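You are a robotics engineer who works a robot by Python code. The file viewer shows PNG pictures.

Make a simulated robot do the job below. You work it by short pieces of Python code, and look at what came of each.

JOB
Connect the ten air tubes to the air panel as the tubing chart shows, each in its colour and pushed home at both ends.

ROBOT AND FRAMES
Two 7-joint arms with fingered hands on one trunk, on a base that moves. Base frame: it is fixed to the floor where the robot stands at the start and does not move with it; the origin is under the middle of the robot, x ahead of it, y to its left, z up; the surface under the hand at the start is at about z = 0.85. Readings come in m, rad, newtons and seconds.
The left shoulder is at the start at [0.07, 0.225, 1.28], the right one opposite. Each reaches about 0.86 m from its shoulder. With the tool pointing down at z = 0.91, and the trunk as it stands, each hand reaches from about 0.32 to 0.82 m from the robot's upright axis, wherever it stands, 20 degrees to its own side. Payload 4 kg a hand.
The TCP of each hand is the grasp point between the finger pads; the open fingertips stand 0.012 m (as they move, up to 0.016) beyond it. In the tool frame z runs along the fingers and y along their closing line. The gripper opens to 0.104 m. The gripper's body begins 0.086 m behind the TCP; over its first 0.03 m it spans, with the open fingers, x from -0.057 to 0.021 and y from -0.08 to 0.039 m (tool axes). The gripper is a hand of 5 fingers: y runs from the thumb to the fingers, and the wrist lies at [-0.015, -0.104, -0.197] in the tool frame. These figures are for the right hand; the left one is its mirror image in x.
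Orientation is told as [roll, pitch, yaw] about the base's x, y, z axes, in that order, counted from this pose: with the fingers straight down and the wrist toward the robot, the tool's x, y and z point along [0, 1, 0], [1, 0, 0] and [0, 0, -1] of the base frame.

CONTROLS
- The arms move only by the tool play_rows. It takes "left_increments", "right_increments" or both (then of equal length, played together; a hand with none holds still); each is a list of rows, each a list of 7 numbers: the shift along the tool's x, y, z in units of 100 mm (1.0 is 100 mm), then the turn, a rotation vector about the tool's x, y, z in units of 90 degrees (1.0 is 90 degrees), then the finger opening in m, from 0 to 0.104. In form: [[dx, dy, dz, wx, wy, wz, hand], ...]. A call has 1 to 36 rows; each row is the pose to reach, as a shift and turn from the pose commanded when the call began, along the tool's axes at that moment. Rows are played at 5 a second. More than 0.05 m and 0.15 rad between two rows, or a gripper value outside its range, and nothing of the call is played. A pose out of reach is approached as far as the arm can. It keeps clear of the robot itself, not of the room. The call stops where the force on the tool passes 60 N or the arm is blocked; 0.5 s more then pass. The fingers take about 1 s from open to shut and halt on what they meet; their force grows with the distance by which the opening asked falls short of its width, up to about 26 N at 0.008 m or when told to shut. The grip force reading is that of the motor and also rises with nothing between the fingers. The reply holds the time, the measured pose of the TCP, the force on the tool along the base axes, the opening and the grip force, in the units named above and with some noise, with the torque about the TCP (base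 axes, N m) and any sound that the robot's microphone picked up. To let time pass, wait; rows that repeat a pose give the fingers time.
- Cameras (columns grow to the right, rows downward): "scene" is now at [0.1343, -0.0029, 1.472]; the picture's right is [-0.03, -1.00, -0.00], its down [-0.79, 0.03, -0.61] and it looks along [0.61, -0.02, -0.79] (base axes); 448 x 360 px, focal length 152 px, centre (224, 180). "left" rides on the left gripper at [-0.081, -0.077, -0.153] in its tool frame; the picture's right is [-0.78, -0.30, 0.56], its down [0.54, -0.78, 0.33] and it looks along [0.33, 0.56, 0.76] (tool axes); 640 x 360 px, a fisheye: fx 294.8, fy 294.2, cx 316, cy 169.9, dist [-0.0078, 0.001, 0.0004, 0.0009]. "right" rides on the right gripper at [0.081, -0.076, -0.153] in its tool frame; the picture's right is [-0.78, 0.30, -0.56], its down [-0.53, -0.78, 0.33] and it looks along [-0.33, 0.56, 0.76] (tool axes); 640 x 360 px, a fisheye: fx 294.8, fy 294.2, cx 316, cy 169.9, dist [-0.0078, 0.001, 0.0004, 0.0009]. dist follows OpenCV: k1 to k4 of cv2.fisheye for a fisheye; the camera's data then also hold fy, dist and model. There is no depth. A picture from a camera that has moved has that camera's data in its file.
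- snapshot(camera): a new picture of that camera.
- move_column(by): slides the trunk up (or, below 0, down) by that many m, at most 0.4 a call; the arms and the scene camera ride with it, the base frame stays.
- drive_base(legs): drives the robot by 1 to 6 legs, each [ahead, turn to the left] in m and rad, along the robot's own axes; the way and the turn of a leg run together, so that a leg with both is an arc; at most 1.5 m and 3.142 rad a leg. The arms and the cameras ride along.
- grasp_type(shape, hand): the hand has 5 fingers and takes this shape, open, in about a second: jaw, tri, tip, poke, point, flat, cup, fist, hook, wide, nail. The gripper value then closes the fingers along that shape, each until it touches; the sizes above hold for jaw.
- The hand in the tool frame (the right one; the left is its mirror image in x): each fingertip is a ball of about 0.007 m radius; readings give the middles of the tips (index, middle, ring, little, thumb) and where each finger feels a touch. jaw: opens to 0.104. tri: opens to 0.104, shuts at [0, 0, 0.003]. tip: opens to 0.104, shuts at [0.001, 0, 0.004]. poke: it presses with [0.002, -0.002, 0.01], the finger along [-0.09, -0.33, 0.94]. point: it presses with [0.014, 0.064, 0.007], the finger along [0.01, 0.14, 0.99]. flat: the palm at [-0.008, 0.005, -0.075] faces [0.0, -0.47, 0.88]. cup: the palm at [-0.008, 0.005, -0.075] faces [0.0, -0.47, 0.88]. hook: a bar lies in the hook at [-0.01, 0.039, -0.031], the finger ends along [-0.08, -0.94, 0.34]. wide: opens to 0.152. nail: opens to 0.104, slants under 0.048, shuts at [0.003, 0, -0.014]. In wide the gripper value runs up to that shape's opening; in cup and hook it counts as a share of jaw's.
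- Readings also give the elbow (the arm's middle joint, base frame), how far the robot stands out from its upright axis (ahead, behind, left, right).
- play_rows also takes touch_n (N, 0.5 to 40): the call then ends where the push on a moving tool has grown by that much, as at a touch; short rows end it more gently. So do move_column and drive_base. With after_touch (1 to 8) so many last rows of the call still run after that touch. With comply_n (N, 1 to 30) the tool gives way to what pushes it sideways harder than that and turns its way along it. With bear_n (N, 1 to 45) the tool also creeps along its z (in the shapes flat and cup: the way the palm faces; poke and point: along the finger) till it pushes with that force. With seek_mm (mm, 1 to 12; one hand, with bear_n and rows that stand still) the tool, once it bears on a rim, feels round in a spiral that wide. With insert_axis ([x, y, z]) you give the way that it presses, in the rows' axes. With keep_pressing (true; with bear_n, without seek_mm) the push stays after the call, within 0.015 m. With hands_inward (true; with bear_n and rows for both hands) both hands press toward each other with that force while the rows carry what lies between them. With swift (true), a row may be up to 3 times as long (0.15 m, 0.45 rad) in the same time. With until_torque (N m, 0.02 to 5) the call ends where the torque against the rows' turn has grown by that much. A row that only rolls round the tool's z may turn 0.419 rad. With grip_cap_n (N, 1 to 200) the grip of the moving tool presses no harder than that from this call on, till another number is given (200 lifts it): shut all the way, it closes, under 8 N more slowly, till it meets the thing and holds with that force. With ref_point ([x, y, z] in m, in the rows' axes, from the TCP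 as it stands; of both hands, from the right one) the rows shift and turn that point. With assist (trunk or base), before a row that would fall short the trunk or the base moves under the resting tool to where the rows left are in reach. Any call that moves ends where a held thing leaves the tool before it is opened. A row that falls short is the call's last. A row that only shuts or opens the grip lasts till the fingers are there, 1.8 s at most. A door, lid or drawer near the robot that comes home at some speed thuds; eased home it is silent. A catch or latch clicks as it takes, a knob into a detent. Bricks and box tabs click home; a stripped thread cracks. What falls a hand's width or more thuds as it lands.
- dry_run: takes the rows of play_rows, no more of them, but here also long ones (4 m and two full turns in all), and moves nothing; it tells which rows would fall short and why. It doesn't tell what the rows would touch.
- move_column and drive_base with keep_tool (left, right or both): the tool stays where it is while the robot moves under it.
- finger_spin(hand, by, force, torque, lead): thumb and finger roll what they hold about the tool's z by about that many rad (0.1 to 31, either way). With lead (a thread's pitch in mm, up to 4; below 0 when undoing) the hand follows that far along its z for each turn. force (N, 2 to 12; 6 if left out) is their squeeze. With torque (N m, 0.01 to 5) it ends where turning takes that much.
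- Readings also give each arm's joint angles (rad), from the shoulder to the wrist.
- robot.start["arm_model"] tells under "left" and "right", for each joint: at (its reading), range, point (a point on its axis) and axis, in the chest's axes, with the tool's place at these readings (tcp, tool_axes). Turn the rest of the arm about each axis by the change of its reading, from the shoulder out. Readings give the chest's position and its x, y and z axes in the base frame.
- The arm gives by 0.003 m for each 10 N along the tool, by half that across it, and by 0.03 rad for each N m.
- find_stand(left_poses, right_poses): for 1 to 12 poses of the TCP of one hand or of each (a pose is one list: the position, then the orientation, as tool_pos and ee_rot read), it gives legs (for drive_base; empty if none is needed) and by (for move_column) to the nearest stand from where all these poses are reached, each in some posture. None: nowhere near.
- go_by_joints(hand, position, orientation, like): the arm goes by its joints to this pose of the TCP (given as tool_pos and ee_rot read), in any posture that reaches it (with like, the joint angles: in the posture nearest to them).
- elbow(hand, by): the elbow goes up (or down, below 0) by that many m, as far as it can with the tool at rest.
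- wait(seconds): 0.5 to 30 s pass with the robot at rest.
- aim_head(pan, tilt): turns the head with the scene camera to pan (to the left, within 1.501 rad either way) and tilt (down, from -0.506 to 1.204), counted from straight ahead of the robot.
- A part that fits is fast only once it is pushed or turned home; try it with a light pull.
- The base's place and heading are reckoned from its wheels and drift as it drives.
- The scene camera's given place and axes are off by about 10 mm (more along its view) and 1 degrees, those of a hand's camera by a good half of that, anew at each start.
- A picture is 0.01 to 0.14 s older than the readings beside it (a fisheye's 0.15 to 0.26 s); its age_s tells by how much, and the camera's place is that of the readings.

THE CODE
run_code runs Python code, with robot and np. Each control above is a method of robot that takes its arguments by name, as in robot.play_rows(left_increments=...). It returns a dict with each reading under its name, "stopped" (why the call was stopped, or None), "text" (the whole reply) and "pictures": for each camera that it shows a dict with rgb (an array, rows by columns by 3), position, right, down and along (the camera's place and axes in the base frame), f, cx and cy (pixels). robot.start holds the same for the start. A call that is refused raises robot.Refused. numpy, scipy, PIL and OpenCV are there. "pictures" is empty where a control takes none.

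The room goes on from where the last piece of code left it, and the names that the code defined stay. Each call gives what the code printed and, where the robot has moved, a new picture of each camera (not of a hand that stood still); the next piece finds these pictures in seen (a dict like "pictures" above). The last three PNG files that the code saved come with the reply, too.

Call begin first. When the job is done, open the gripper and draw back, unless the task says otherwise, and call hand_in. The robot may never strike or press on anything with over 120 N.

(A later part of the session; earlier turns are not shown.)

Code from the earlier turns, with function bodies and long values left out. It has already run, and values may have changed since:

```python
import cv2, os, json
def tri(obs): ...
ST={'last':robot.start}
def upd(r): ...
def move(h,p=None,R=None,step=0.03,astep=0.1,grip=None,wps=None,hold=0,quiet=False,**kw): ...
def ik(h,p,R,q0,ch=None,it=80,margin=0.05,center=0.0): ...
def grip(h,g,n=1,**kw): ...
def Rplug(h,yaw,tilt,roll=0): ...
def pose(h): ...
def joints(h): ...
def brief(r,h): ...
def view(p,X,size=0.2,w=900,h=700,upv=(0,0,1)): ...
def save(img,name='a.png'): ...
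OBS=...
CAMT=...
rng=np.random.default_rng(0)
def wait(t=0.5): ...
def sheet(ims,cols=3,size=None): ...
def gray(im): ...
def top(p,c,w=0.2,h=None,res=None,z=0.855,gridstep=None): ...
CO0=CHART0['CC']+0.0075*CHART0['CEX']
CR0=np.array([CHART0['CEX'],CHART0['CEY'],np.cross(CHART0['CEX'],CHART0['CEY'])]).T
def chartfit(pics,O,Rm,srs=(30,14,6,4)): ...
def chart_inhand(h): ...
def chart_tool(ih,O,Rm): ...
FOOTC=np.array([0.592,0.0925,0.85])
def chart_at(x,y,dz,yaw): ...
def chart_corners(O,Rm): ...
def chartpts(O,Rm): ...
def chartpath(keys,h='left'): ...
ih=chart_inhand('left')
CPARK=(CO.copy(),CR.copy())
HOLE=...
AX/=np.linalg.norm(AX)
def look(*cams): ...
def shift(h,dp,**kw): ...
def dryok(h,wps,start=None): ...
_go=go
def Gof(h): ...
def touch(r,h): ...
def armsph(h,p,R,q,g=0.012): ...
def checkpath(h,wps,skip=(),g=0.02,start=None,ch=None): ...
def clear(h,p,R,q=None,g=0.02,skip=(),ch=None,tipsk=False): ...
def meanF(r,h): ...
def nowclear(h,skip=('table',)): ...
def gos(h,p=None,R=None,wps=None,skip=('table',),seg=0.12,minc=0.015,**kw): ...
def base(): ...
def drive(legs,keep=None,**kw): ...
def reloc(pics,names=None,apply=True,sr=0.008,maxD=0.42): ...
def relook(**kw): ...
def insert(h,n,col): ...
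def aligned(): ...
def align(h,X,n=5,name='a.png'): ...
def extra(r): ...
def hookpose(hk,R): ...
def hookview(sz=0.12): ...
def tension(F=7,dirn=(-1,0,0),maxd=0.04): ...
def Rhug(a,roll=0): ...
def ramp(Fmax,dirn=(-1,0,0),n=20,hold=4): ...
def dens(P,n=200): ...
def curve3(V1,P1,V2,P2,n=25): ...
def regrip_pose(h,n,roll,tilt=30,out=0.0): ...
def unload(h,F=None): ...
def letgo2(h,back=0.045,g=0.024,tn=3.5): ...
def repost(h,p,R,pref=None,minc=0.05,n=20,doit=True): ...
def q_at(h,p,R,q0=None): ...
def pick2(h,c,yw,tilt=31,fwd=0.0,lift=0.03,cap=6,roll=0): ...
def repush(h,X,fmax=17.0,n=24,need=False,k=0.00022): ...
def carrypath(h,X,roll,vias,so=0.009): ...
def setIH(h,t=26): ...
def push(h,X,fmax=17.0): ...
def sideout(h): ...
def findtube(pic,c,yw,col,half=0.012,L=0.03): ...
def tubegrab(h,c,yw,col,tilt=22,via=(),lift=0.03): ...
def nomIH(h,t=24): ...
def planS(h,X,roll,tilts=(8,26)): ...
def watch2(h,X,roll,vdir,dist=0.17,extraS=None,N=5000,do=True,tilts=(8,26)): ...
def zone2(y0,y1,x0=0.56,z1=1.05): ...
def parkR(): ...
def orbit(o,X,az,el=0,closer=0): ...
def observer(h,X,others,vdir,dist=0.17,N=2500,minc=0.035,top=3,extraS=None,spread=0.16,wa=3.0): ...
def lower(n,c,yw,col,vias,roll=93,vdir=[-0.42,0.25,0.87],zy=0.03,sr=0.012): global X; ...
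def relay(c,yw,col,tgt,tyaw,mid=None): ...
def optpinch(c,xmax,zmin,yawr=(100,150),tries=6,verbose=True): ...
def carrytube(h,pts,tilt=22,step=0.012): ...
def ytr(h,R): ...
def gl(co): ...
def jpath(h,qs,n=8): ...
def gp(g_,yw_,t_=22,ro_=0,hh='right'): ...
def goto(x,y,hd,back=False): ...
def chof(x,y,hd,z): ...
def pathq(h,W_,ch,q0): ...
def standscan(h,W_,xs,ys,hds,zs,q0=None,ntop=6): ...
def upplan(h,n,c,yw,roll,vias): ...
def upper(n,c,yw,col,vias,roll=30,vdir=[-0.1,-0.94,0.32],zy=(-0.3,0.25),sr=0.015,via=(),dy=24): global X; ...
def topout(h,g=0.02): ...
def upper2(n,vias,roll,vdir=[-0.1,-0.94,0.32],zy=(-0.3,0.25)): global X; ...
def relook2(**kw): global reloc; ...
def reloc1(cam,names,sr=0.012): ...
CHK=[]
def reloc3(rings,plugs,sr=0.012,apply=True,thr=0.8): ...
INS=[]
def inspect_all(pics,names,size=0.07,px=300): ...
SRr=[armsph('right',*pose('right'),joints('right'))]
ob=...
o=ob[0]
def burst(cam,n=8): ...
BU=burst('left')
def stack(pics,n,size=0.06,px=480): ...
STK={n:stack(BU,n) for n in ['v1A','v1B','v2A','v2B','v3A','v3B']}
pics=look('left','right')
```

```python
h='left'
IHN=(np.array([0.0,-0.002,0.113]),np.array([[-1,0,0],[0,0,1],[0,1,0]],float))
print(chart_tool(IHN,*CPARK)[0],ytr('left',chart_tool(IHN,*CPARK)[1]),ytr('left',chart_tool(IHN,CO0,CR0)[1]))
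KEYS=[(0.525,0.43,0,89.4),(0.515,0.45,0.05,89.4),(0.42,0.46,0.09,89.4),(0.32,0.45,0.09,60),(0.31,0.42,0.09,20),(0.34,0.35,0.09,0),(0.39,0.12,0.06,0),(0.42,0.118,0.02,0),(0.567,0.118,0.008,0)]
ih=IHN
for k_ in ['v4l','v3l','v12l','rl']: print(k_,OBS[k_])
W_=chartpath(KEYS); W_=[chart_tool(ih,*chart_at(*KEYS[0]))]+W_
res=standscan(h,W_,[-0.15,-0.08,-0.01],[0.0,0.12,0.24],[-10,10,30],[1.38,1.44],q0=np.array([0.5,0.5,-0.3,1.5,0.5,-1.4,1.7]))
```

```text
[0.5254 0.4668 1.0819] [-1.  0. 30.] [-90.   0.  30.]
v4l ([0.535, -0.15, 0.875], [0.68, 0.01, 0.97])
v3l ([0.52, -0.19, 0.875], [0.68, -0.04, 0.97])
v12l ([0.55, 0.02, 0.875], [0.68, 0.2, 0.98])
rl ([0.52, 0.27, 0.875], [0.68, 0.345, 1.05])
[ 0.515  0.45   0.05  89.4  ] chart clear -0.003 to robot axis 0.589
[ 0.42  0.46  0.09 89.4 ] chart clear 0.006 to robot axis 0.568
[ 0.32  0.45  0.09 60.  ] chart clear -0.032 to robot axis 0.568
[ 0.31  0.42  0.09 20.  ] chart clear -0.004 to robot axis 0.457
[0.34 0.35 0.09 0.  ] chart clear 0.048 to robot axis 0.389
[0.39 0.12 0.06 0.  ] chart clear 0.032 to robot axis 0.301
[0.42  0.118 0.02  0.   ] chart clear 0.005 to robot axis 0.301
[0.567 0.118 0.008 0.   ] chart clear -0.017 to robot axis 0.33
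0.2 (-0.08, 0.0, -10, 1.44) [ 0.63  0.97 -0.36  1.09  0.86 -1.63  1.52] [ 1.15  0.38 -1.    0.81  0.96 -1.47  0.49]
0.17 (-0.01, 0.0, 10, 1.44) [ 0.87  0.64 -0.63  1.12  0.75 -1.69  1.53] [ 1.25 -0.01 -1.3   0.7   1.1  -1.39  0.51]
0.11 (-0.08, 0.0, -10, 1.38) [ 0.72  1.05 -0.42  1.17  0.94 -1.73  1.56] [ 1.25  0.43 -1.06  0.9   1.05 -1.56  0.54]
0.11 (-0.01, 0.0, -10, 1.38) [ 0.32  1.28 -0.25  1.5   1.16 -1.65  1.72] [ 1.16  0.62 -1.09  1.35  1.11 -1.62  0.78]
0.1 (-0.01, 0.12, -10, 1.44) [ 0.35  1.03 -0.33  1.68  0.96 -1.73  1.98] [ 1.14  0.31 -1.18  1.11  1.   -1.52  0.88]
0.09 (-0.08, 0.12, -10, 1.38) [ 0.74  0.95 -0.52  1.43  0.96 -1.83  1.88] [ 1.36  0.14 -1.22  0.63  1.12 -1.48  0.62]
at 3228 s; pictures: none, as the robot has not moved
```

```python
print(tri([(BU[-1],385,275),(INS[4],140,42)]))
KEYS=[(0.525,0.43,0,89.4),(0.515,0.46,0.05,89.4),(0.45,0.475,0.09,89.4),(0.32,0.48,0.09,89.4),(0.31,0.48,0.09,0),(0.37,0.30,0.09,0),(0.39,0.118,0.06,0),(0.42,0.118,0.02,0),(0.567,0.118,0.008,0)]
W_=chartpath(KEYS); W_=[chart_tool(ih,*chart_at(*KEYS[0]))]+W_
res=standscan(h,W_,[-0.12,-0.06,0.0],[-0.06,0.02,0.10],[-10,5],[1.44],q0=np.array([0.5,0.5,-0.3,1.5,0.5,-1.4,1.7]))
for g_ in (0.002,0.03): print(clear(h,*W_[-1],g=g_,skip=tuple(CHK)),clear(h,*W_[-1],g=g_,skip=tuple(CHK)+('v12u',)))
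```

```text
(array([0.5906, 0.2378, 0.9805]), [array([47.2, -4. ]), array([-14.9, -20.7])])
[ 0.515  0.46   0.05  89.4  ] chart clear -0.008 to robot axis 0.589
[ 0.45   0.475  0.09  89.4  ] chart clear 0.01 to robot axis 0.594
[ 0.32  0.48  0.09 89.4 ] chart clear 0.03 to robot axis 0.56
[0.31 0.48 0.09 0.  ] chart clear 0.011 to robot axis 0.483
[0.37 0.3  0.09 0.  ] chart clear 0.05 to robot axis 0.372
[0.39  0.118 0.06  0.   ] chart clear 0.032 to robot axis 0.3
[0.42  0.118 0.02  0.   ] chart clear 0.005 to robot axis 0.3
[0.567 0.118 0.008 0.   ] chart clear -0.017 to robot axis 0.33
0.23 (-0.06, 0.02, -10, 1.44) [ 0.52  1.01 -0.34  1.26  0.92 -1.65  1.63] [ 1.15  0.42 -1.09  0.95  1.02 -1.47  0.61]
0.23 (0.0, -0.06, 5, 1.44) [ 0.79  0.82 -0.53  1.08  0.82 -1.64  1.42] [ 1.15  0.31 -1.16  1.02  1.03 -1.48  0.54]
0.18 (0.0, 0.02, 5, 1.44) [ 0.73  0.79 -0.56  1.32  0.83 -1.72  1.64] [ 1.2   0.15 -1.25  0.94  1.05 -1.45  0.65]
0.17 (-0.06, 0.1, -10, 1.44) [ 0.53  0.94 -0.39  1.43  0.88 -1.73  1.83] [ 1.21  0.23 -1.16  0.8   1.02 -1.44  0.68]
0.1 (0.0, 0.1, 5, 1.44) [ 0.71  0.71 -0.61  1.47  0.8  -1.8   1.83] [ 1.25 -0.06 -1.34  0.75  1.1  -1.41  0.71]
0.05 (-0.06, -0.06, 5, 1.44) [ 1.03  0.62 -0.54  0.66  0.66 -1.55  1.27] [ 1.3   0.01 -1.17  0.35  1.08 -1.33  0.23]
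(0.033, 'v12u', 2) (0.039, 'p_stopR', 3)
(0.026, 'v12u', 2) (0.03, 'p_stopR', 2)
at 3228 s; pictures: none, as the robot has not moved
```

```python
gos('left',np.array([0.46,0.10,1.28]),Rplug('left',-70,20,20),seg=0.3); gos('right',np.array([0.45,-0.42,1.27]),pose('right')[1])
r=goto(-0.02,-0.02,0); upd(robot.aim_head(pan=0.35,tilt=0.7)); print(nowclear('left'),nowclear('right'))
r=gos('right',*gp([0.52,-0.33,1.18],80,30,10),seg=0.3)
reloc3([],[('right','v5'),('right','ejector')],0.015)
W_=[(np.array([0.50,0.26,1.18]),Rplug('left',-20,30,25))]; print(dryok(h,W_),checkpath(h,W_)); gos(h,wps=W_,seg=0.3)
reloc3([],[('right','v5'),('right','ejector'),('left','supply'),('left','P')],0.01); print(base())
pics=look('left','right'); CO,CR=chartfit(pics[:1],*CPARK)
```

```text
base [-0.0179 -0.0174 -0.6531  1.4391] None 
(0.192, 'chartb17', 32) (0.244, 'yl2', 2)
plug yellow [ 0.7033 -0.233   0.9307] -1.2 ncc 0.97
v5 [ 1.2 -4.5 -0. ]
plug yellow [ 0.7028 -0.2887  1.0604] 1.8 ncc 0.972
ejector [ 1.1 -5.7  0. ]
rot 0.0 shift [-1.1  5.1]
(True, 'every row is in reach') ((0.122, 'rl', 2), 0.0, array([ 0.75,  1.1 , -0.83,  2.14,  0.83, -1.5 ,  2.37]))
plug yellow [ 0.7019 -0.2278  0.9307] -1.5 ncc 0.972
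v5 [-0.2  0.7  0. ]
plug yellow [ 0.7014 -0.2835  1.0604] 2.0 ncc 0.973
ejector [-0.3 -0.5  0. ]
plug red [0.7095 0.3266 1.0604] -0.4 ncc 0.967
supply [2.9 0.2 0. ]
plug red [0.7085 0.2774 0.9307] 4.1 ncc 0.947
P [ 2.2 -5.   0. ]
rot 0.29 shift [-1.2  1.1]
[-0.0189 -0.0137 -0.3121  1.4394]
chart n 70 err 0.06 O [0.527  0.4095 0.985 ] rot from home [ 0.2088 -0.0662 89.4567]
at 3250 s; pictures: scene, right, left
```

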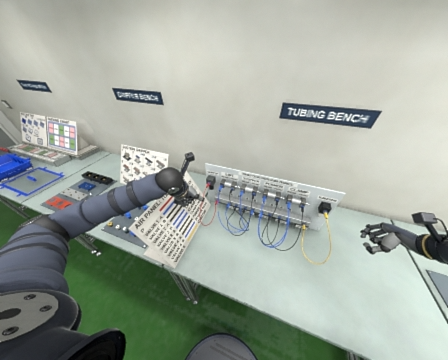

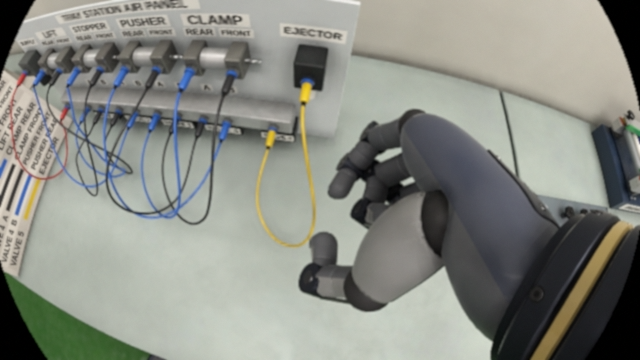

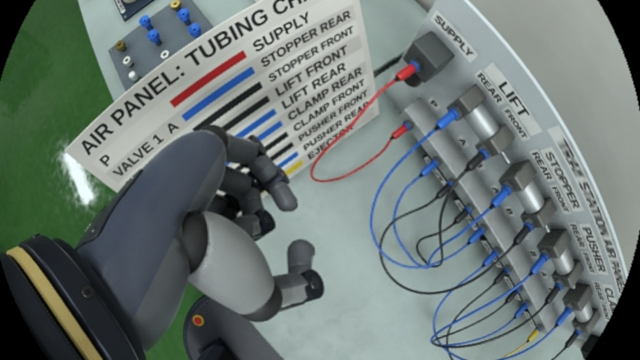

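```python
r=upd(robot.grasp_type(shape='jaw',hand='left')); grip(h,0.04,4,grip_cap_n=200)
pg,Rg=chart_tool(IHN,CO,CR); pre=pg-Rg[:,2]*0.075
W_=[(pre+[0,-0.08,0.05],Rg),(pre,Rg)]; print(dryok(h,W_+[(pg,Rg)]),checkpath(h,W_,g=0.04))
r=gos(h,wps=W_,seg=0.3); brief(r,h)
pics=look('left','right'); CO,CR=chartfit(pics[1:],CO,CR); save(sheet(pics,1),'b.png'); print(chart_inhand(h))
```

```text
(True, 'every row is in reach') ((0.018, 'chartb17', 0), 0.0, array([ 1.04,  1.09, -0.95,  1.17,  1.17, -1.6 ,  1.56]))
left t 3256.5 pos [0.5297 0.5064 1.1471] rpy [ 0.2 29.9 89.1] F [-0.3  0.6  0.1] gap 0.0407 gf 0.2 q [ 0.94  1.04 -0.76  1.15  1.07 -1.67  1.52] stop None 
chart n 32 err 0.05 O [0.5282 0.4081 0.9857] rot from home [ 0.5356  0.5071 90.2449]
(array([-0.0004, -0.0053,  0.1889]), array([[-0.9999, -0.002 ,  0.017 ],
       [ 0.017 , -0.0022,  0.9999],
       [-0.002 ,  1.    ,  0.0022]]))
at 3257 s; pictures: scene, left, b.png
```

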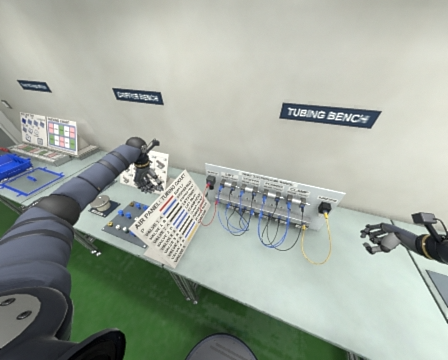

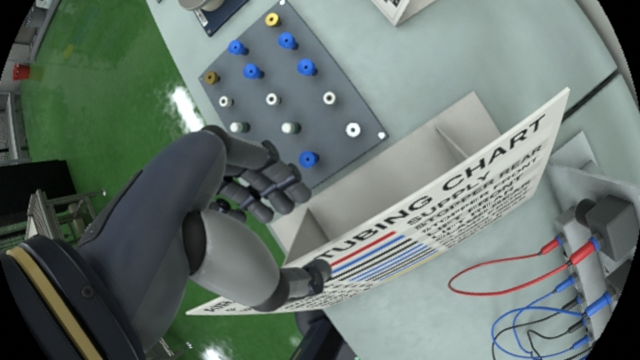

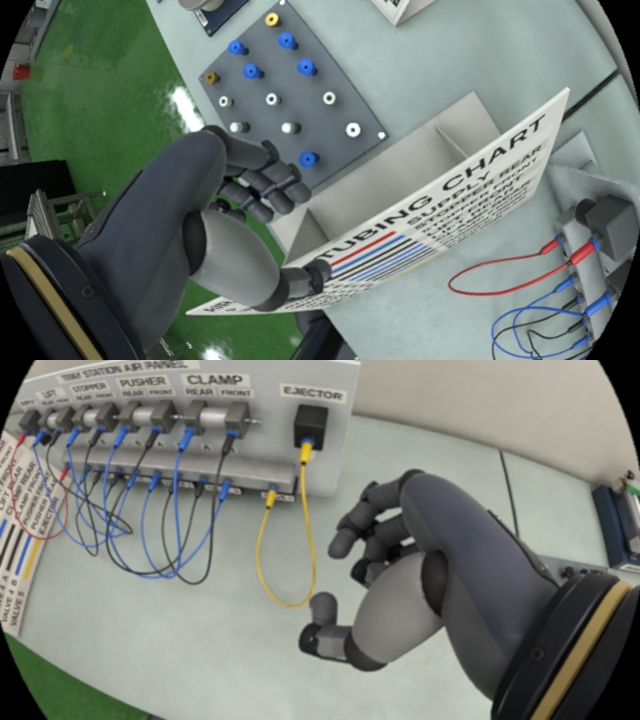

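```python
W_=[gp([0.36,-0.18,1.17],110,50,10)]; print(dryok('right',W_),checkpath('right',W_)); gos('right',wps=W_,seg=0.3)
pics=look('left','right'); CO,CR=chartfit(pics[1:],CO,CR)
pg,Rg=chart_tool(IHN,CO,CR); print(pg,pose(h)[0]+0.075*pose(h)[1][:,2])
r=move(h,pg,Rg,step=0.01,touch_n=3,quiet=True); brief(r,h)
if not r['stopped']:
    grip(h,0.02,2); r=grip(h,0.008,2); r=grip(h,0.0,4); brief(r,h); print(touch(r,h))
pics=look('left','right'); CO,CR=chartfit(pics[1:],CO,CR); save(sheet(pics,1),'b.png'); print(chart_inhand(h))
```

```text
(True, 'every row is in reach') ((0.11, 'yl2', 2), 0.0, array([ 0.29,  1.24, -0.66,  2.15,  1.72, -0.7 ,  0.47]))
chart n 112 err 0.02 O [0.5285 0.4098 0.9838] rot from home [ 0.078  -0.4351 88.9622]
[0.5292 0.4675 1.081 ] [0.5291 0.4692 1.0819]
left t 3263.3 pos [0.5289 0.4653 1.0792] rpy [-0.2 29.7 88.5] F [ 0.3 -0.1  0.2] gap 0.0407 gf 0.0 q [ 0.81  0.99 -0.77  1.22  1.03 -1.56  1.62] stop None 
left t 3268.0 pos [0.529  0.4651 1.0795] rpy [-0.3 29.7 88.3] F [ 0.5  1.5 -0.1] gap 0.0023 gf 26.1 q [ 0.81  0.99 -0.77  1.22  1.03 -1.55  1.62] stop None 
 [[-0.0076, 0.0011, 0.0031], [0.0104, 0.0014, 0.0035], [0.0269, -0.0002, 0.0007], [0.0417, 0.0003, -0.012], [-0.0003, -0.0017, 0.001]]
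chart n 109 err 0.05 O [0.5303 0.4098 0.9835] rot from home [ 0.1498 -0.48   89.7906]
(array([-0.0021, -0.0003,  0.1108]), array([[-0.9998, -0.0101,  0.0165],
       [ 0.0165,  0.0018,  0.9999],
       [-0.0101,  0.9999, -0.0016]]))
at 3269 s; pictures: scene, right, left, b.png
```

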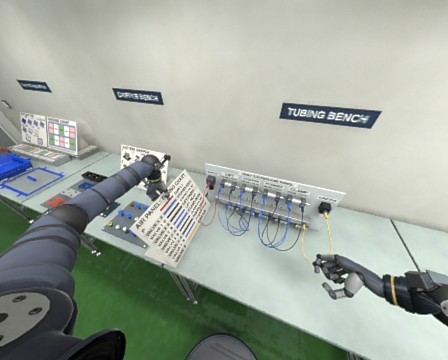

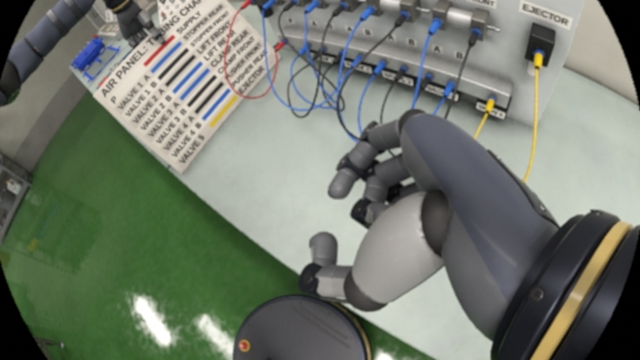

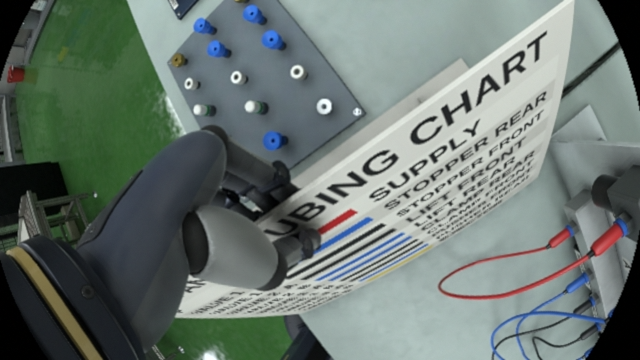

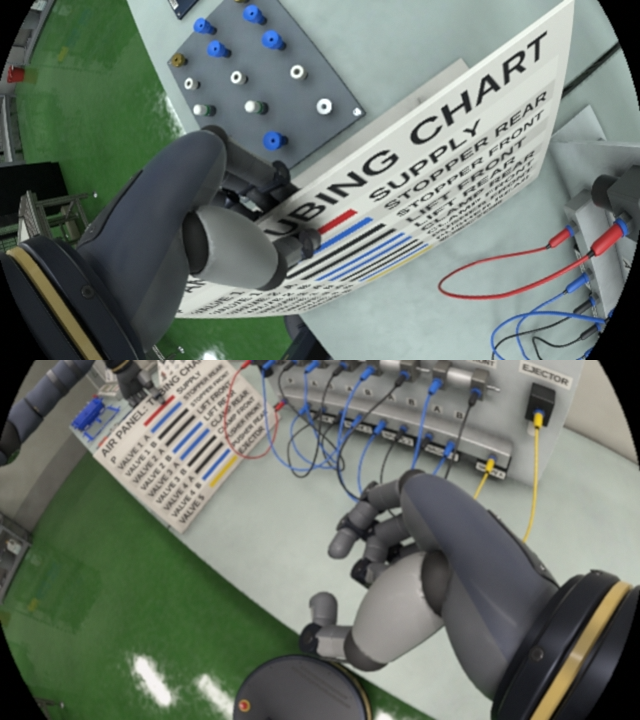

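```python
r=shift(h,[0,0,0.04],step=0.006,hold=3); print(meanF(wait(),h))
ih=chart_inhand(h) if False else (np.array([-0.0021,-0.0003,0.1108]),IHN[1]); p_,R_=pose(h); O_,Rm_=p_+R_@ih[0],R_@ih[1]
pics=look('left','right'); CO,CR=chartfit(pics[1:],O_,Rm_); save(sheet(pics,1),'b.png'); ih=chart_inhand(h); print(ih); print(chart_corners(CO,CR).round(3))
```

```text
left t 3271.4 pos [0.5282 0.4659 1.1215] rpy [-0.3 29.6 88.5] F [ 0.4 -0.2 -2.7] gap 0.0025 gf 26.3 q [ 0.86  1.02 -0.74  1.27  1.05 -1.64  1.63] stop None 
[-0.0469  0.3161 -2.78  ]
chart n 105 err 0.02 O [0.5272 0.4211 1.0181] rot from home [ 7.0905 -3.849  92.4864]
(array([-0.0001,  0.012 ,  0.1124]), array([[-0.9972,  0.0049,  0.0748],
       [ 0.0749,  0.1157,  0.9905],
       [-0.0038,  0.9933, -0.1157]]))
[[0.736 0.37  0.868]
 [0.315 0.35  0.882]
 [0.727 0.565 0.892]
 [0.307 0.545 0.906]
 [0.739 0.493 1.151]
 [0.319 0.473 1.165]]
at 3272 s; pictures: scene, left, b.png
```

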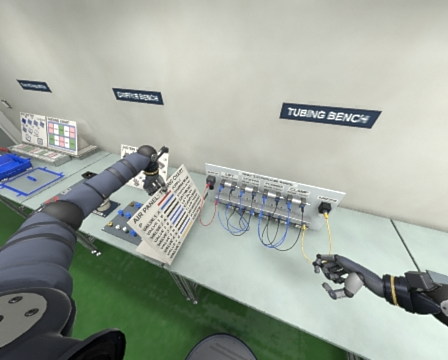

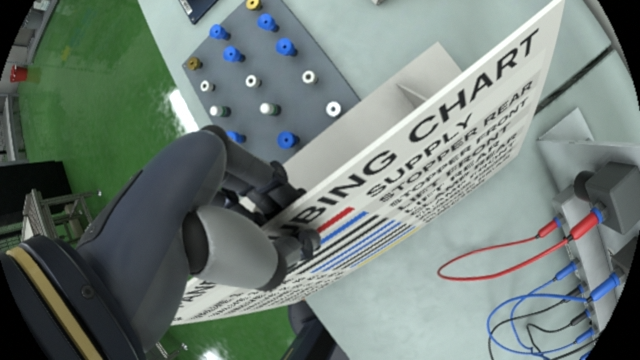

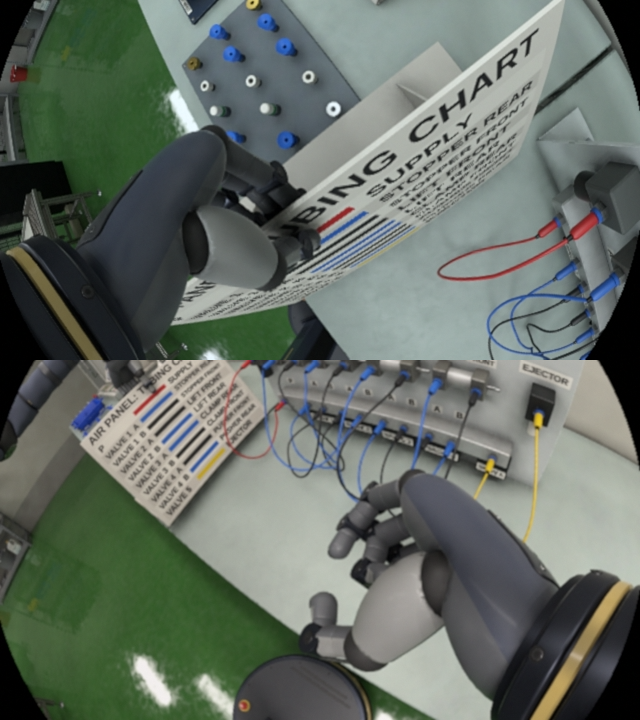

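```python
KEYS=[(0.525,0.45,0.05,90),(0.52,0.46,0.085,90),(0.45,0.475,0.09,90),(0.32,0.48,0.09,90)]
W_=chartpath(KEYS); SK=tuple(CHK)+('table',)
ALL=W_+chartpath([(0.32,0.48,0.09,90),(0.31,0.48,0.09,0),(0.37,0.30,0.09,0),(0.39,0.118,0.06,0),(0.42,0.118,0.02,0),(0.567,0.118,0.008,0)])
print(dryok(h,ALL),checkpath(h,ALL,SK+('other',),g=0.002))
if dryok(h,W_)[0]:
    r=_go(h,wps=W_,skip=SK,step=0.015,astep=0.05); brief(r,h)
    p_,R_=pose(h); pics=look('left','right'); CO,CR=chartfit(pics[1:],p_+R_@ih[0],R_@ih[1]); save(sheet(pics,1),'b.png'); ih=chart_inhand(h); print(ih); print(chart_corners(CO,CR).round(3))
```

```text
[ 0.52   0.46   0.085 90.   ] chart clear 0.007 to robot axis 0.495
[ 0.45   0.475  0.09  90.   ] chart clear 0.017 to robot axis 0.469
[ 0.32  0.48  0.09 90.  ] chart clear 0.032 to robot axis 0.417
[0.31 0.48 0.09 0.  ] chart clear 0.01 to robot axis 0.366
[0.37 0.3  0.09 0.  ] chart clear 0.05 to robot axis 0.309
[0.39  0.118 0.06  0.   ] chart clear 0.032 to robot axis 0.301
[0.42  0.118 0.02  0.   ] chart clear 0.005 to robot axis 0.311
[0.567 0.118 0.008 0.   ] chart clear -0.017 to robot axis 0.341
(True, 'every row is in reach') ((0.03, 'v12u', 2), 0.0, array([ 1.26,  0.26, -1.32,  0.8 ,  1.28, -1.45,  0.44]))
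left t 3276.5 pos [0.3192 0.5155 1.1729] rpy [-3.5 36.6 84.5] F [ 0.5 -0.4 -2.6] gap 0.0025 gf 26.3 q [ 0.48  1.92 -0.94  1.83  1.78 -1.04  1.5 ] stop None 
chart n 115 err 0.03 O [0.3199 0.4648 1.0716] rot from home [ 3.4064 -2.5922 90.8869]
(array([0.0013, 0.0198, 0.1115]), array([[-0.9957,  0.0192,  0.0904],
       [ 0.0923,  0.1808,  0.9792],
       [ 0.0025,  0.9833, -0.1818]]))
[[0.53  0.4   0.93 ]
 [0.109 0.393 0.934]
 [0.527 0.595 0.943]
 [0.106 0.588 0.947]
 [0.53  0.538 1.206]
 [0.109 0.531 1.21 ]]
at 3277 s; pictures: scene, left, b.png
```

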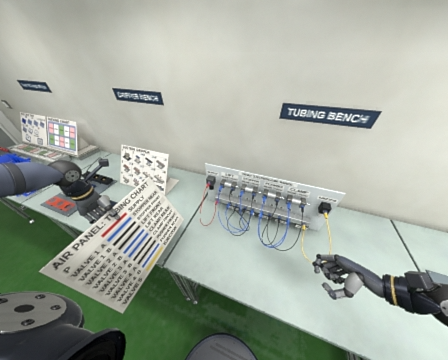

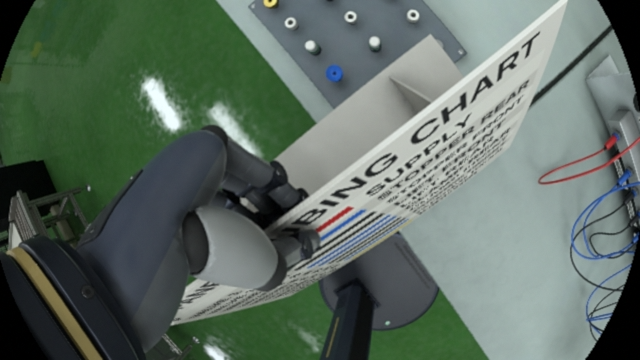

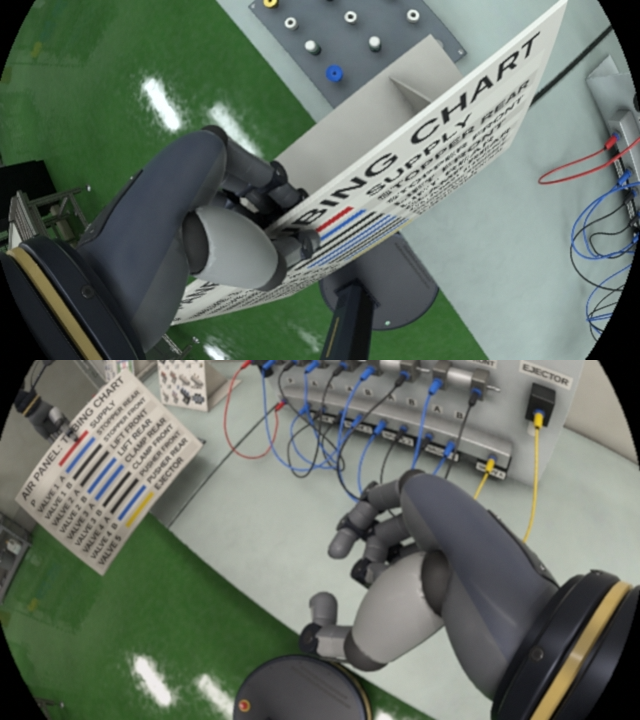

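```python
W2=[gp([0.33,-0.34,1.20],95,50,10)]; print(dryok('right',W2),checkpath('right',W2,tuple(CHK))); gos('right',wps=W2,seg=0.3,skip=SK)
KEYS=[(0.32,0.48,0.09,90),(0.31,0.485,0.09,0),(0.37,0.30,0.09,0),(0.39,0.118,0.06,0)]
W_=chartpath(KEYS); q_=joints(h); worst=9
for p_,R_ in W_:
    q_,e_=ik(h,p_,R_,q_,it=40,center=0.02); S_=armsph(h,p_,R_,q_); P_=chartpts(p_+R_@ih[0],R_@ih[1]); d_=(np.linalg.norm(S_[0][21:,None]-P_[None],axis=2).min(1)-S_[1][21:]).min(); worst=min(worst,d_)
print('arm to chart',round(worst,3),dryok(h,W_),checkpath(h,W_,SK,g=0.002))
if worst>0.04 and dryok(h,W_)[0]:
    r=_go(h,wps=W_,skip=SK,step=0.015,astep=0.05); brief(r,h)
    p_,R_=pose(h); pics=look('left','right'); CO,CR=chartfit(pics[1:],p_+R_@ih[0],R_@ih[1]); save(sheet(pics,1),'b.png'); ih=chart_inhand(h); print(ih); print(chart_corners(CO,CR).round(3))
```

```text
(True, 'every row is in reach') ((0.198, 'yl2', 7), 0.0, array([ 0.58,  1.84, -1.19,  2.1 ,  2.78, -0.51, -0.43]))
[0.31  0.485 0.09  0.   ] chart clear 0.01 to robot axis 0.369
[0.37 0.3  0.09 0.  ] chart clear 0.05 to robot axis 0.308
[0.39  0.118 0.06  0.   ] chart clear 0.032 to robot axis 0.3
arm to chart 0.104 (True, 'every row is in reach') ((0.126, 'rl', 3), 0.0, array([ 1.17,  0.68, -1.28,  1.77,  1.35, -1.64,  0.97]))
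left t 3294.0 pos [0.4275 0.117  1.1434] rpy [-4.5 40.4 -6.9] F [-0.7 -0.2 -2.8] gap 0.0022 gf 26.3 q [ 0.99  0.61 -1.04  1.76  1.22 -1.79  0.93] stop None 
chart n 107 err 0.01 O [0.3731 0.1172 1.0452] rot from home [-1.2051 -2.0201 -0.9492]
(array([0.0027, 0.023 , 0.1103]), array([[-0.9981,  0.0121,  0.0601],
       [ 0.0613,  0.2195,  0.9737],
       [-0.0015,  0.9755, -0.2199]]))
[[ 0.297 -0.095  0.912]
 [ 0.304  0.326  0.903]
 [ 0.493 -0.098  0.919]
 [ 0.5    0.323  0.91 ]
 [ 0.443 -0.092  1.183]
 [ 0.45   0.329  1.175]]
at 3294 s; pictures: scene, right, left, b.png
```

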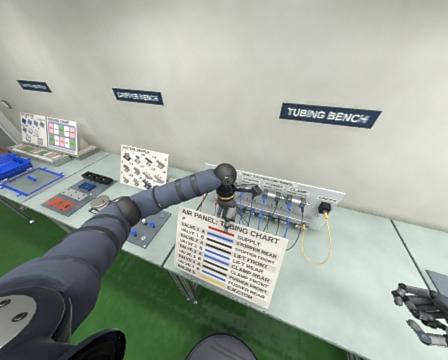

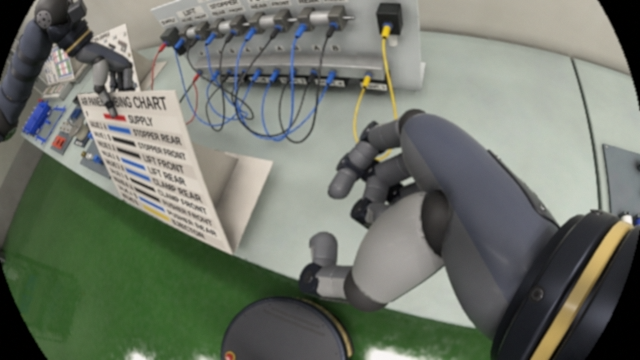

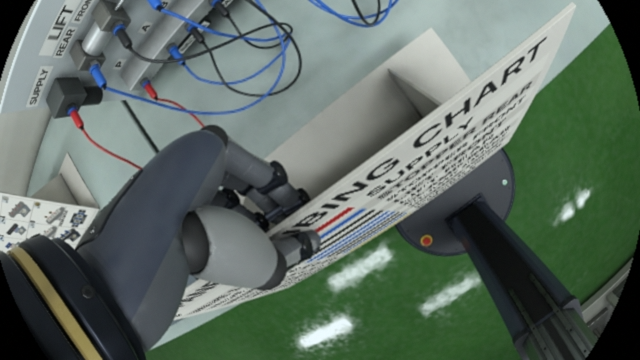

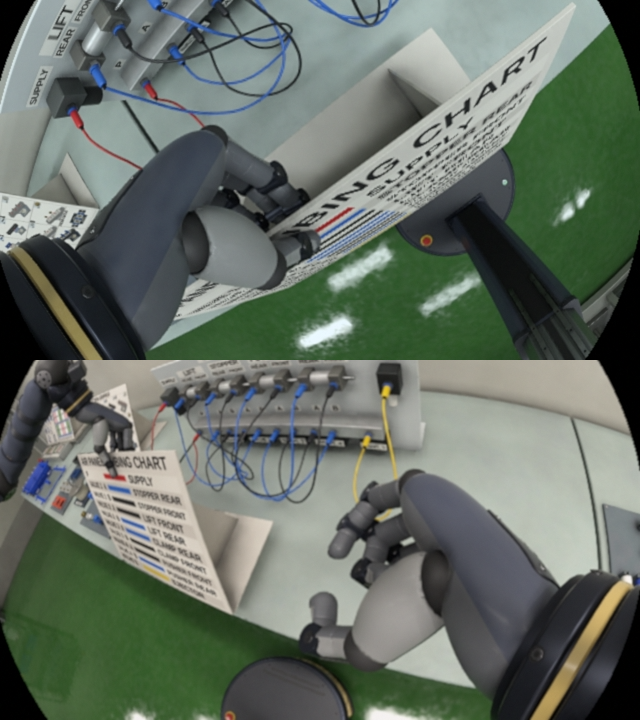

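```python
def chartmeas():
    global CO,CR,ih
    p_,R_=pose('left'); pics=look('left','right'); CO,CR=chartfit(pics[1:],p_+R_@ih[0],R_@ih[1]); save(sheet(pics,1),'b.png'); ih=chart_inhand('left'); print(chart_corners(CO,CR).round(3)); return pics
W_=[chart_tool(ih,*chart_at(0.405,0.118,0.04,0)),chart_tool(ih,*chart_at(0.415,0.118,0.013,0))]; print(dryok(h,W_),checkpath(h,W_,SK,g=0.002))
r=move(h,wps=W_,step=0.008,astep=0.03,touch_n=2.0); pics=chartmeas()
Wf=chart_tool(ih,*chart_at(0.567,0.118,0.008,0)); print(dryok(h,[Wf]),clear(h,*Wf,g=0.002,skip=SK),clear(h,*Wf,g=0.03,skip=SK+('v12u',)),Wf[0],ytr('left',Wf[1]))
```

```text
(True, 'every row is in reach') ((0.084, 'v12u', 4), 0.0, array([ 1.02,  0.57, -1.17,  1.57,  1.22, -1.67,  0.85]))
left t 3297.4 pos [0.452  0.1163 1.0927] rpy [-3.6 42.1 -5.7] F [-0.1 -0.6 -2.3] gap 0.0019 gf 26.0 q [ 0.96  0.55 -1.09  1.57  1.16 -1.72  0.83] stop None 
chart n 113 err 0.01 O [0.3968 0.1183 0.9975] rot from home [-0.2935 -1.0031 -0.5595]
[[ 0.319 -0.092  0.862]
 [ 0.324  0.329  0.86 ]
 [ 0.515 -0.094  0.866]
 [ 0.52   0.327  0.864]
 [ 0.471 -0.092  1.131]
 [ 0.475  0.329  1.129]]
(True, 'every row is in reach') (0.023, 'v12u', 2) (0.022, 'p_stopR', 3) [0.6036 0.1163 1.0871] [-95.   3.  43.]
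at 3298 s; pictures: scene, left, b.png
```

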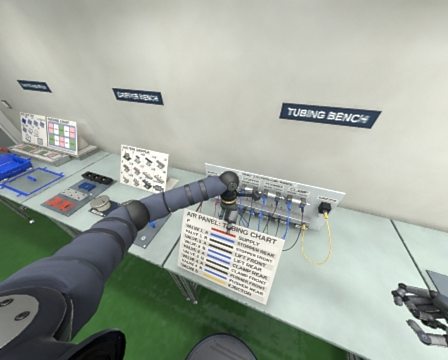

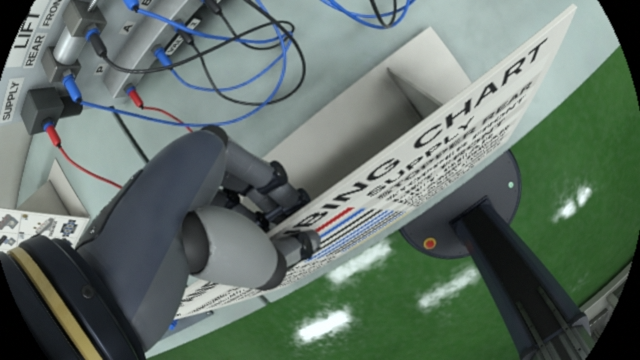

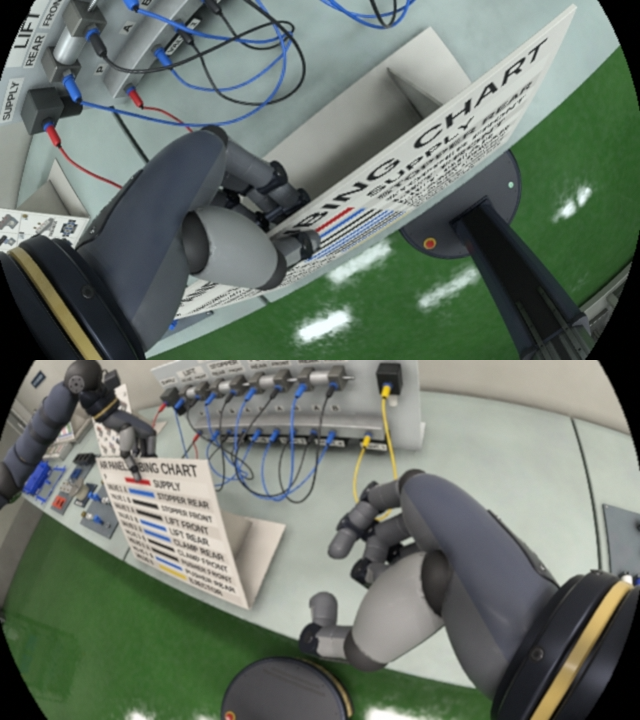

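```python
W2=[gp([0.45,-0.33,1.10],90,50,10)]; print(dryok('right',W2),checkpath('right',W2,tuple(CHK))); gos('right',wps=W2,seg=0.3,skip=SK)
W_=[chart_tool(ih,*chart_at(0.42,0.118,0.008,0)),chart_tool(ih,*chart_at(0.50,0.118,0.008,0))]
r=move(h,wps=W_,step=0.006,astep=0.03,touch_n=1.8); pics=chartmeas()
save(view(pics[1],[0.58,0.05,0.93],0.42,1000,700),'a.png')
```

```text
(True, 'every row is in reach') ((0.094, 'yl2', 2), 0.0, array([ 0.44,  1.33, -0.94,  1.7 ,  2.28, -0.5 , -0.04]))
left t 3303.5 pos [0.5356 0.115  1.0858] rpy [-3.2 43.3 -4.8] F [ 0.   1.1 -1.8] gap 0.0021 gf 26.1 q [ 1.09  0.36 -1.11  1.1   1.14 -1.66  0.6 ] stop None 
chart n 113 err 0.01 O [0.4787 0.1148 0.9891] rot from home [0.1792 0.0615 0.0718]
[[ 0.401 -0.095  0.854]
 [ 0.401  0.326  0.855]
 [ 0.597 -0.095  0.854]
 [ 0.597  0.326  0.855]
 [ 0.558 -0.096  1.12 ]
 [ 0.557  0.325  1.121]]
at 3304 s; pictures: scene, right, left, b.png, a.png
```

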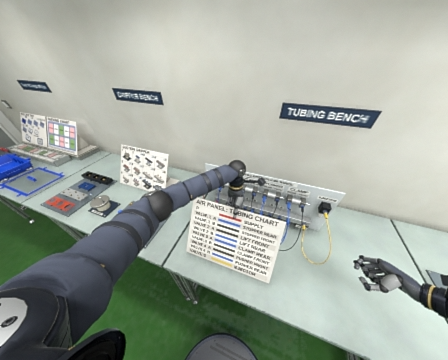

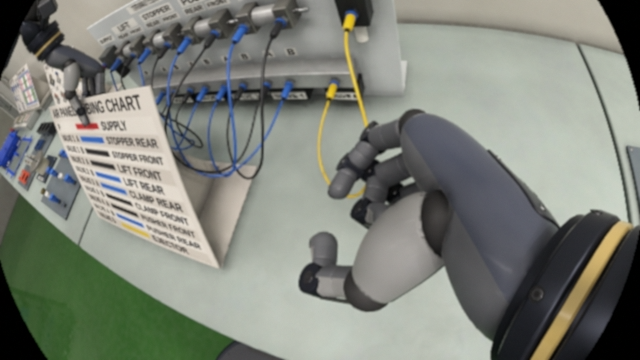

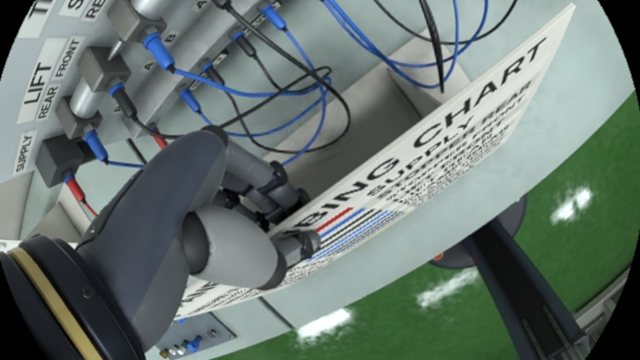

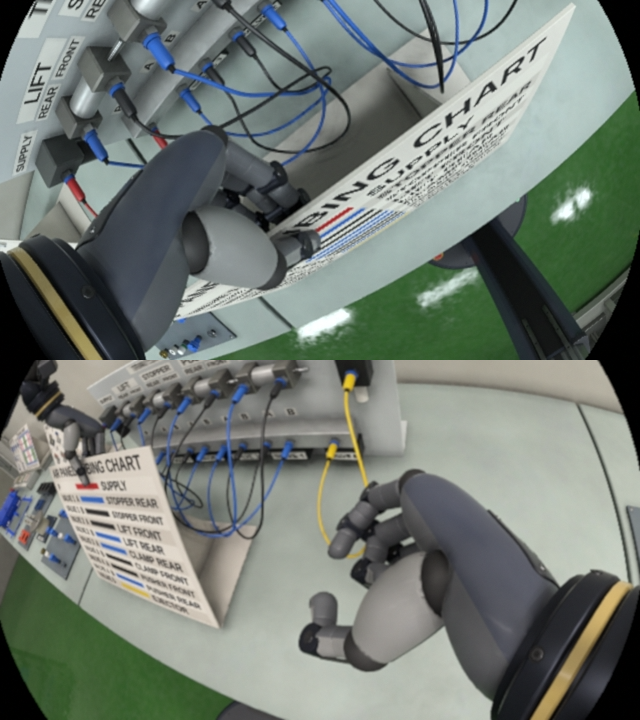

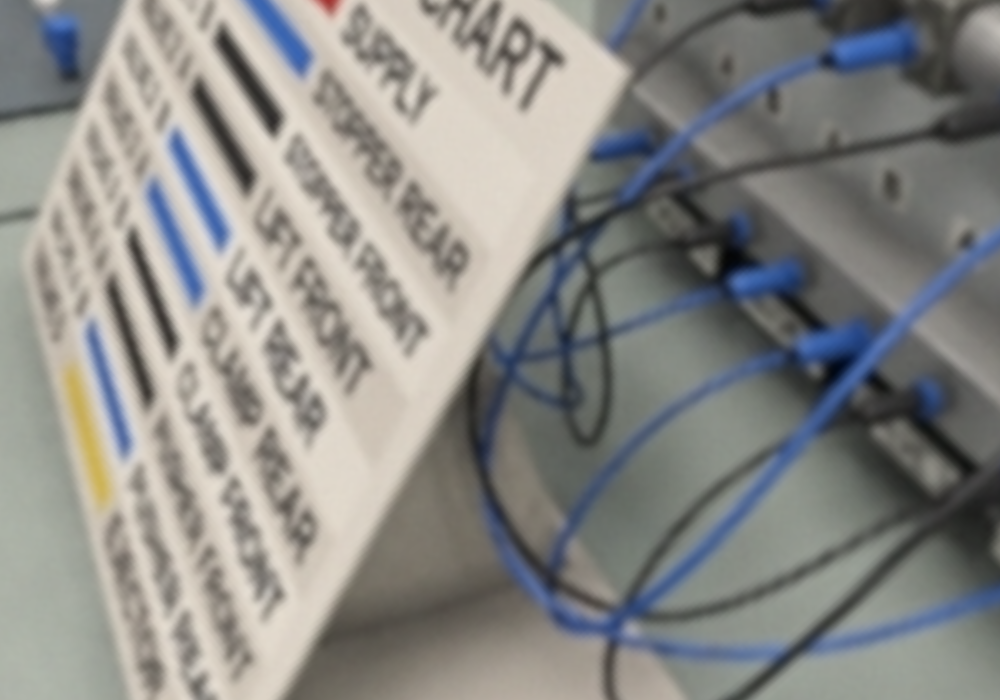

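```python
W_=[chart_tool(ih,*chart_at(0.568,0.116,0.007,0))]; print(dryok(h,W_),checkpath(h,W_,SK,g=0.002))
r=move(h,wps=W_,step=0.004,astep=0.03,touch_n=1.8); print(meanF(wait(),h)); pics=chartmeas()
save(view(pics[1],[0.62,0.0,0.95],0.36,1000,700),'a.png')
```

```text
(True, 'every row is in reach') ((0.023, 'v12u', 2), 0.0, array([ 1.26,  0.1 , -1.15,  0.47,  1.16, -1.55,  0.28]))
left t 3308.1 pos [0.6053 0.1147 1.089 ] rpy [-3.3 43.1 -4.9] F [-0.9  0.1 -2.5] gap 0.0017 gf 26.1 q [ 1.25  0.09 -1.11  0.46  1.12 -1.56  0.28] stop None 
[-0.2597  0.1763 -2.69  ]
chart n 114 err 0.01 O [0.545  0.1153 0.993 ] rot from home [-0.3962  1.8072 -0.1873]
[[ 0.463 -0.096  0.862]
 [ 0.464  0.325  0.859]
 [ 0.658 -0.096  0.856]
 [ 0.66   0.325  0.853]
 [ 0.627 -0.095  1.123]
 [ 0.628  0.326  1.12 ]]
at 3309 s; pictures: scene, left, b.png, a.png
```

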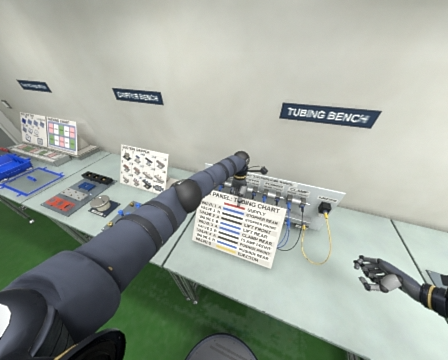

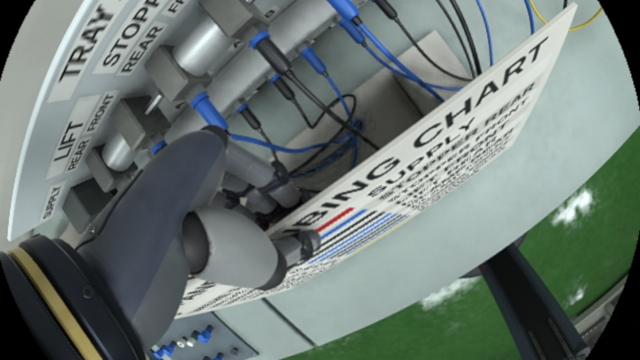

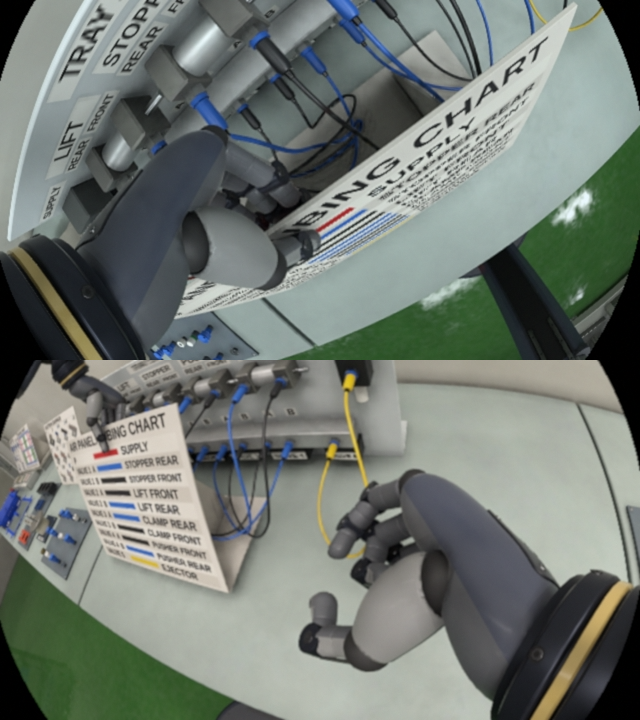

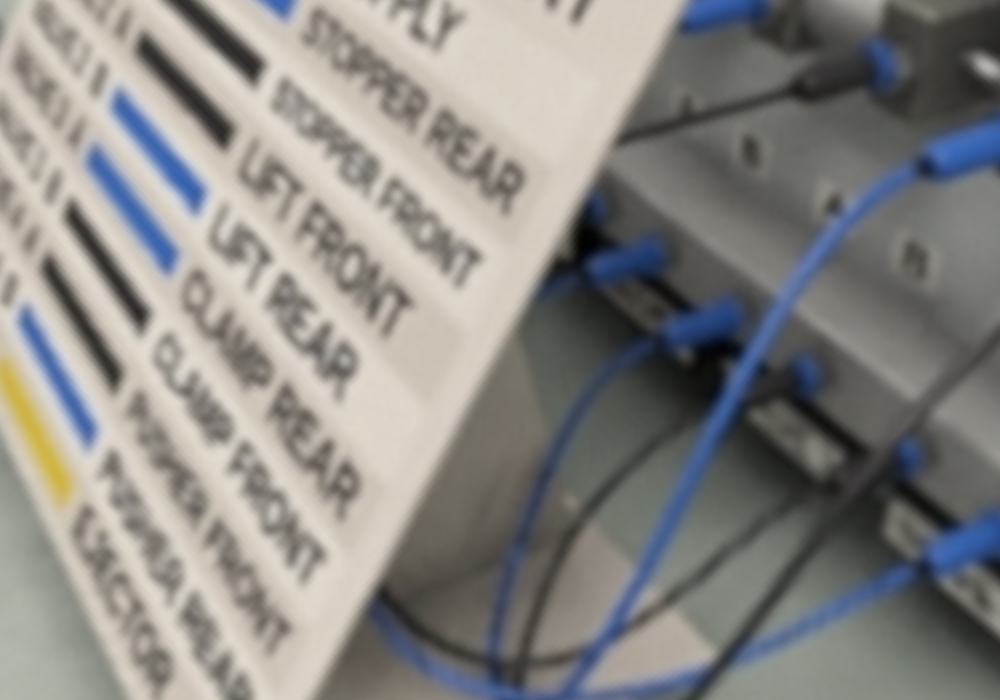

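```python
shift(h,[0.005,-0.001,0],step=0.0025,quiet=True)
for k_ in range(8):
    r=shift(h,[0,0,-0.002],step=0.002,hold=3,quiet=True); F=meanF(r,h); print(pose(h)[0].round(4),F.round(1))
    if F[2]>-0.3: break
pics=chartmeas()
```

```text
[0.6102 0.1163 1.0867] [-0.4  0.3 -2.7]
[0.61   0.1168 1.0838] [-0.1  0.2 -2.9]
[0.6094 0.1145 1.0818] [ 0.4  0.4 -2.7]
[0.6082 0.1159 1.0817] [-0.3  0.  -1.3]
[0.608  0.116  1.0817] [-1.5  0.6  4.1]
chart n 114 err 0.01 O [0.5494 0.1171 0.9871] rot from home [0.0469 0.7216 0.0807]
[[ 0.47  -0.093  0.853]
 [ 0.47   0.328  0.854]
 [ 0.666 -0.093  0.851]
 [ 0.666  0.328  0.851]
 [ 0.63  -0.093  1.117]
 [ 0.629  0.328  1.118]]
at 3317 s; pictures: scene, left, b.png
```

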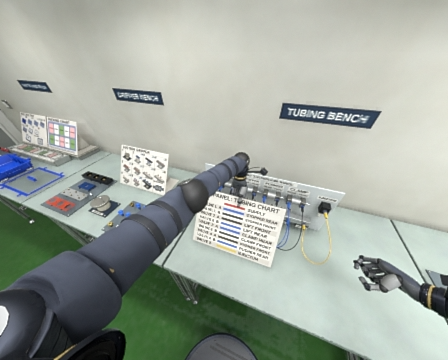

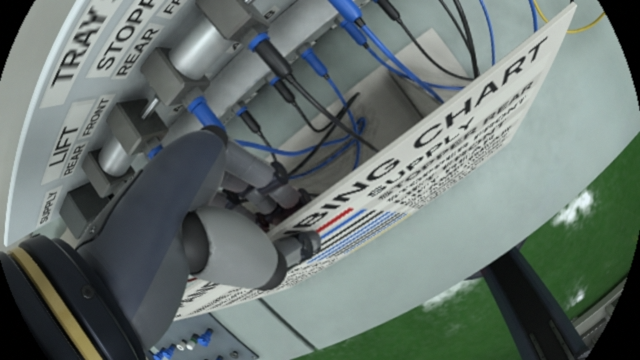

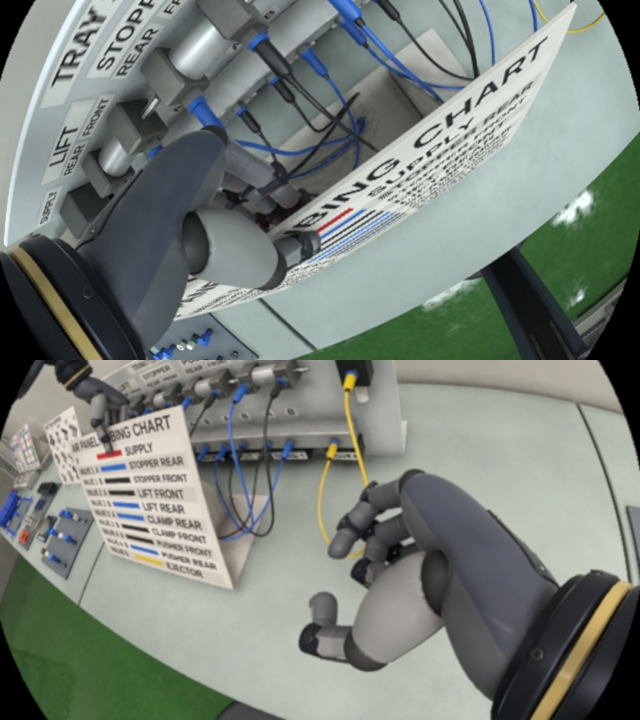

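```python
grip(h,0.008,3); r=grip(h,0.018,3); r=grip(h,0.03,3); print(touch(r,h),meanF(wait(),h).round(1))
p_,R_=pose(h); up_=-CR[:,1]; Rn=chart_tool(IHN,CO,CR)[1]
W_=[(p_+0.02*up_,Rn),(p_+0.065*up_,Rn),(p_+0.065*up_+[-0.02,0,0.04],Rn)]; print(dryok(h,W_),checkpath(h,W_,SK,g=0.03))
if dryok(h,W_)[0]: r=move(h,wps=W_,step=0.006,astep=0.04,touch_n=2.0)
pics=look('left','right'); CO,CR=chartfit(pics[1:],CO,CR); save(sheet(pics,1),'b.png'); print(chart_corners(CO,CR).round(3),'offset mm',((CO-CO0)*1000).round(1))
```

```text
None [-0.1 -0.1  0.2]
(True, 'every row is in reach') ((0.02, 'v12u', 2), 0.0, array([ 1.32,  0.29, -1.15,  0.95,  1.11, -1.61,  0.58]))
left t 3326.8 pos [0.6221 0.1161 1.1748] rpy [-0.1 30.7 -0.3] F [-0.5 -0.3  0.1] gap 0.0318 gf 0.1 q [ 1.28  0.28 -1.07  0.95  1.03 -1.64  0.55] stop None 
chart n 117 err 0.01 O [0.5492 0.1175 0.9856] rot from home [0.0666 0.0483 0.0138]
[[ 0.471 -0.093  0.851]
 [ 0.471  0.328  0.851]
 [ 0.667 -0.093  0.851]
 [ 0.667  0.328  0.851]
 [ 0.628 -0.093  1.117]
 [ 0.628  0.328  1.117]] offset mm [-22.4  24.9   0.9]
at 3327 s; pictures: scene, left, b.png
```

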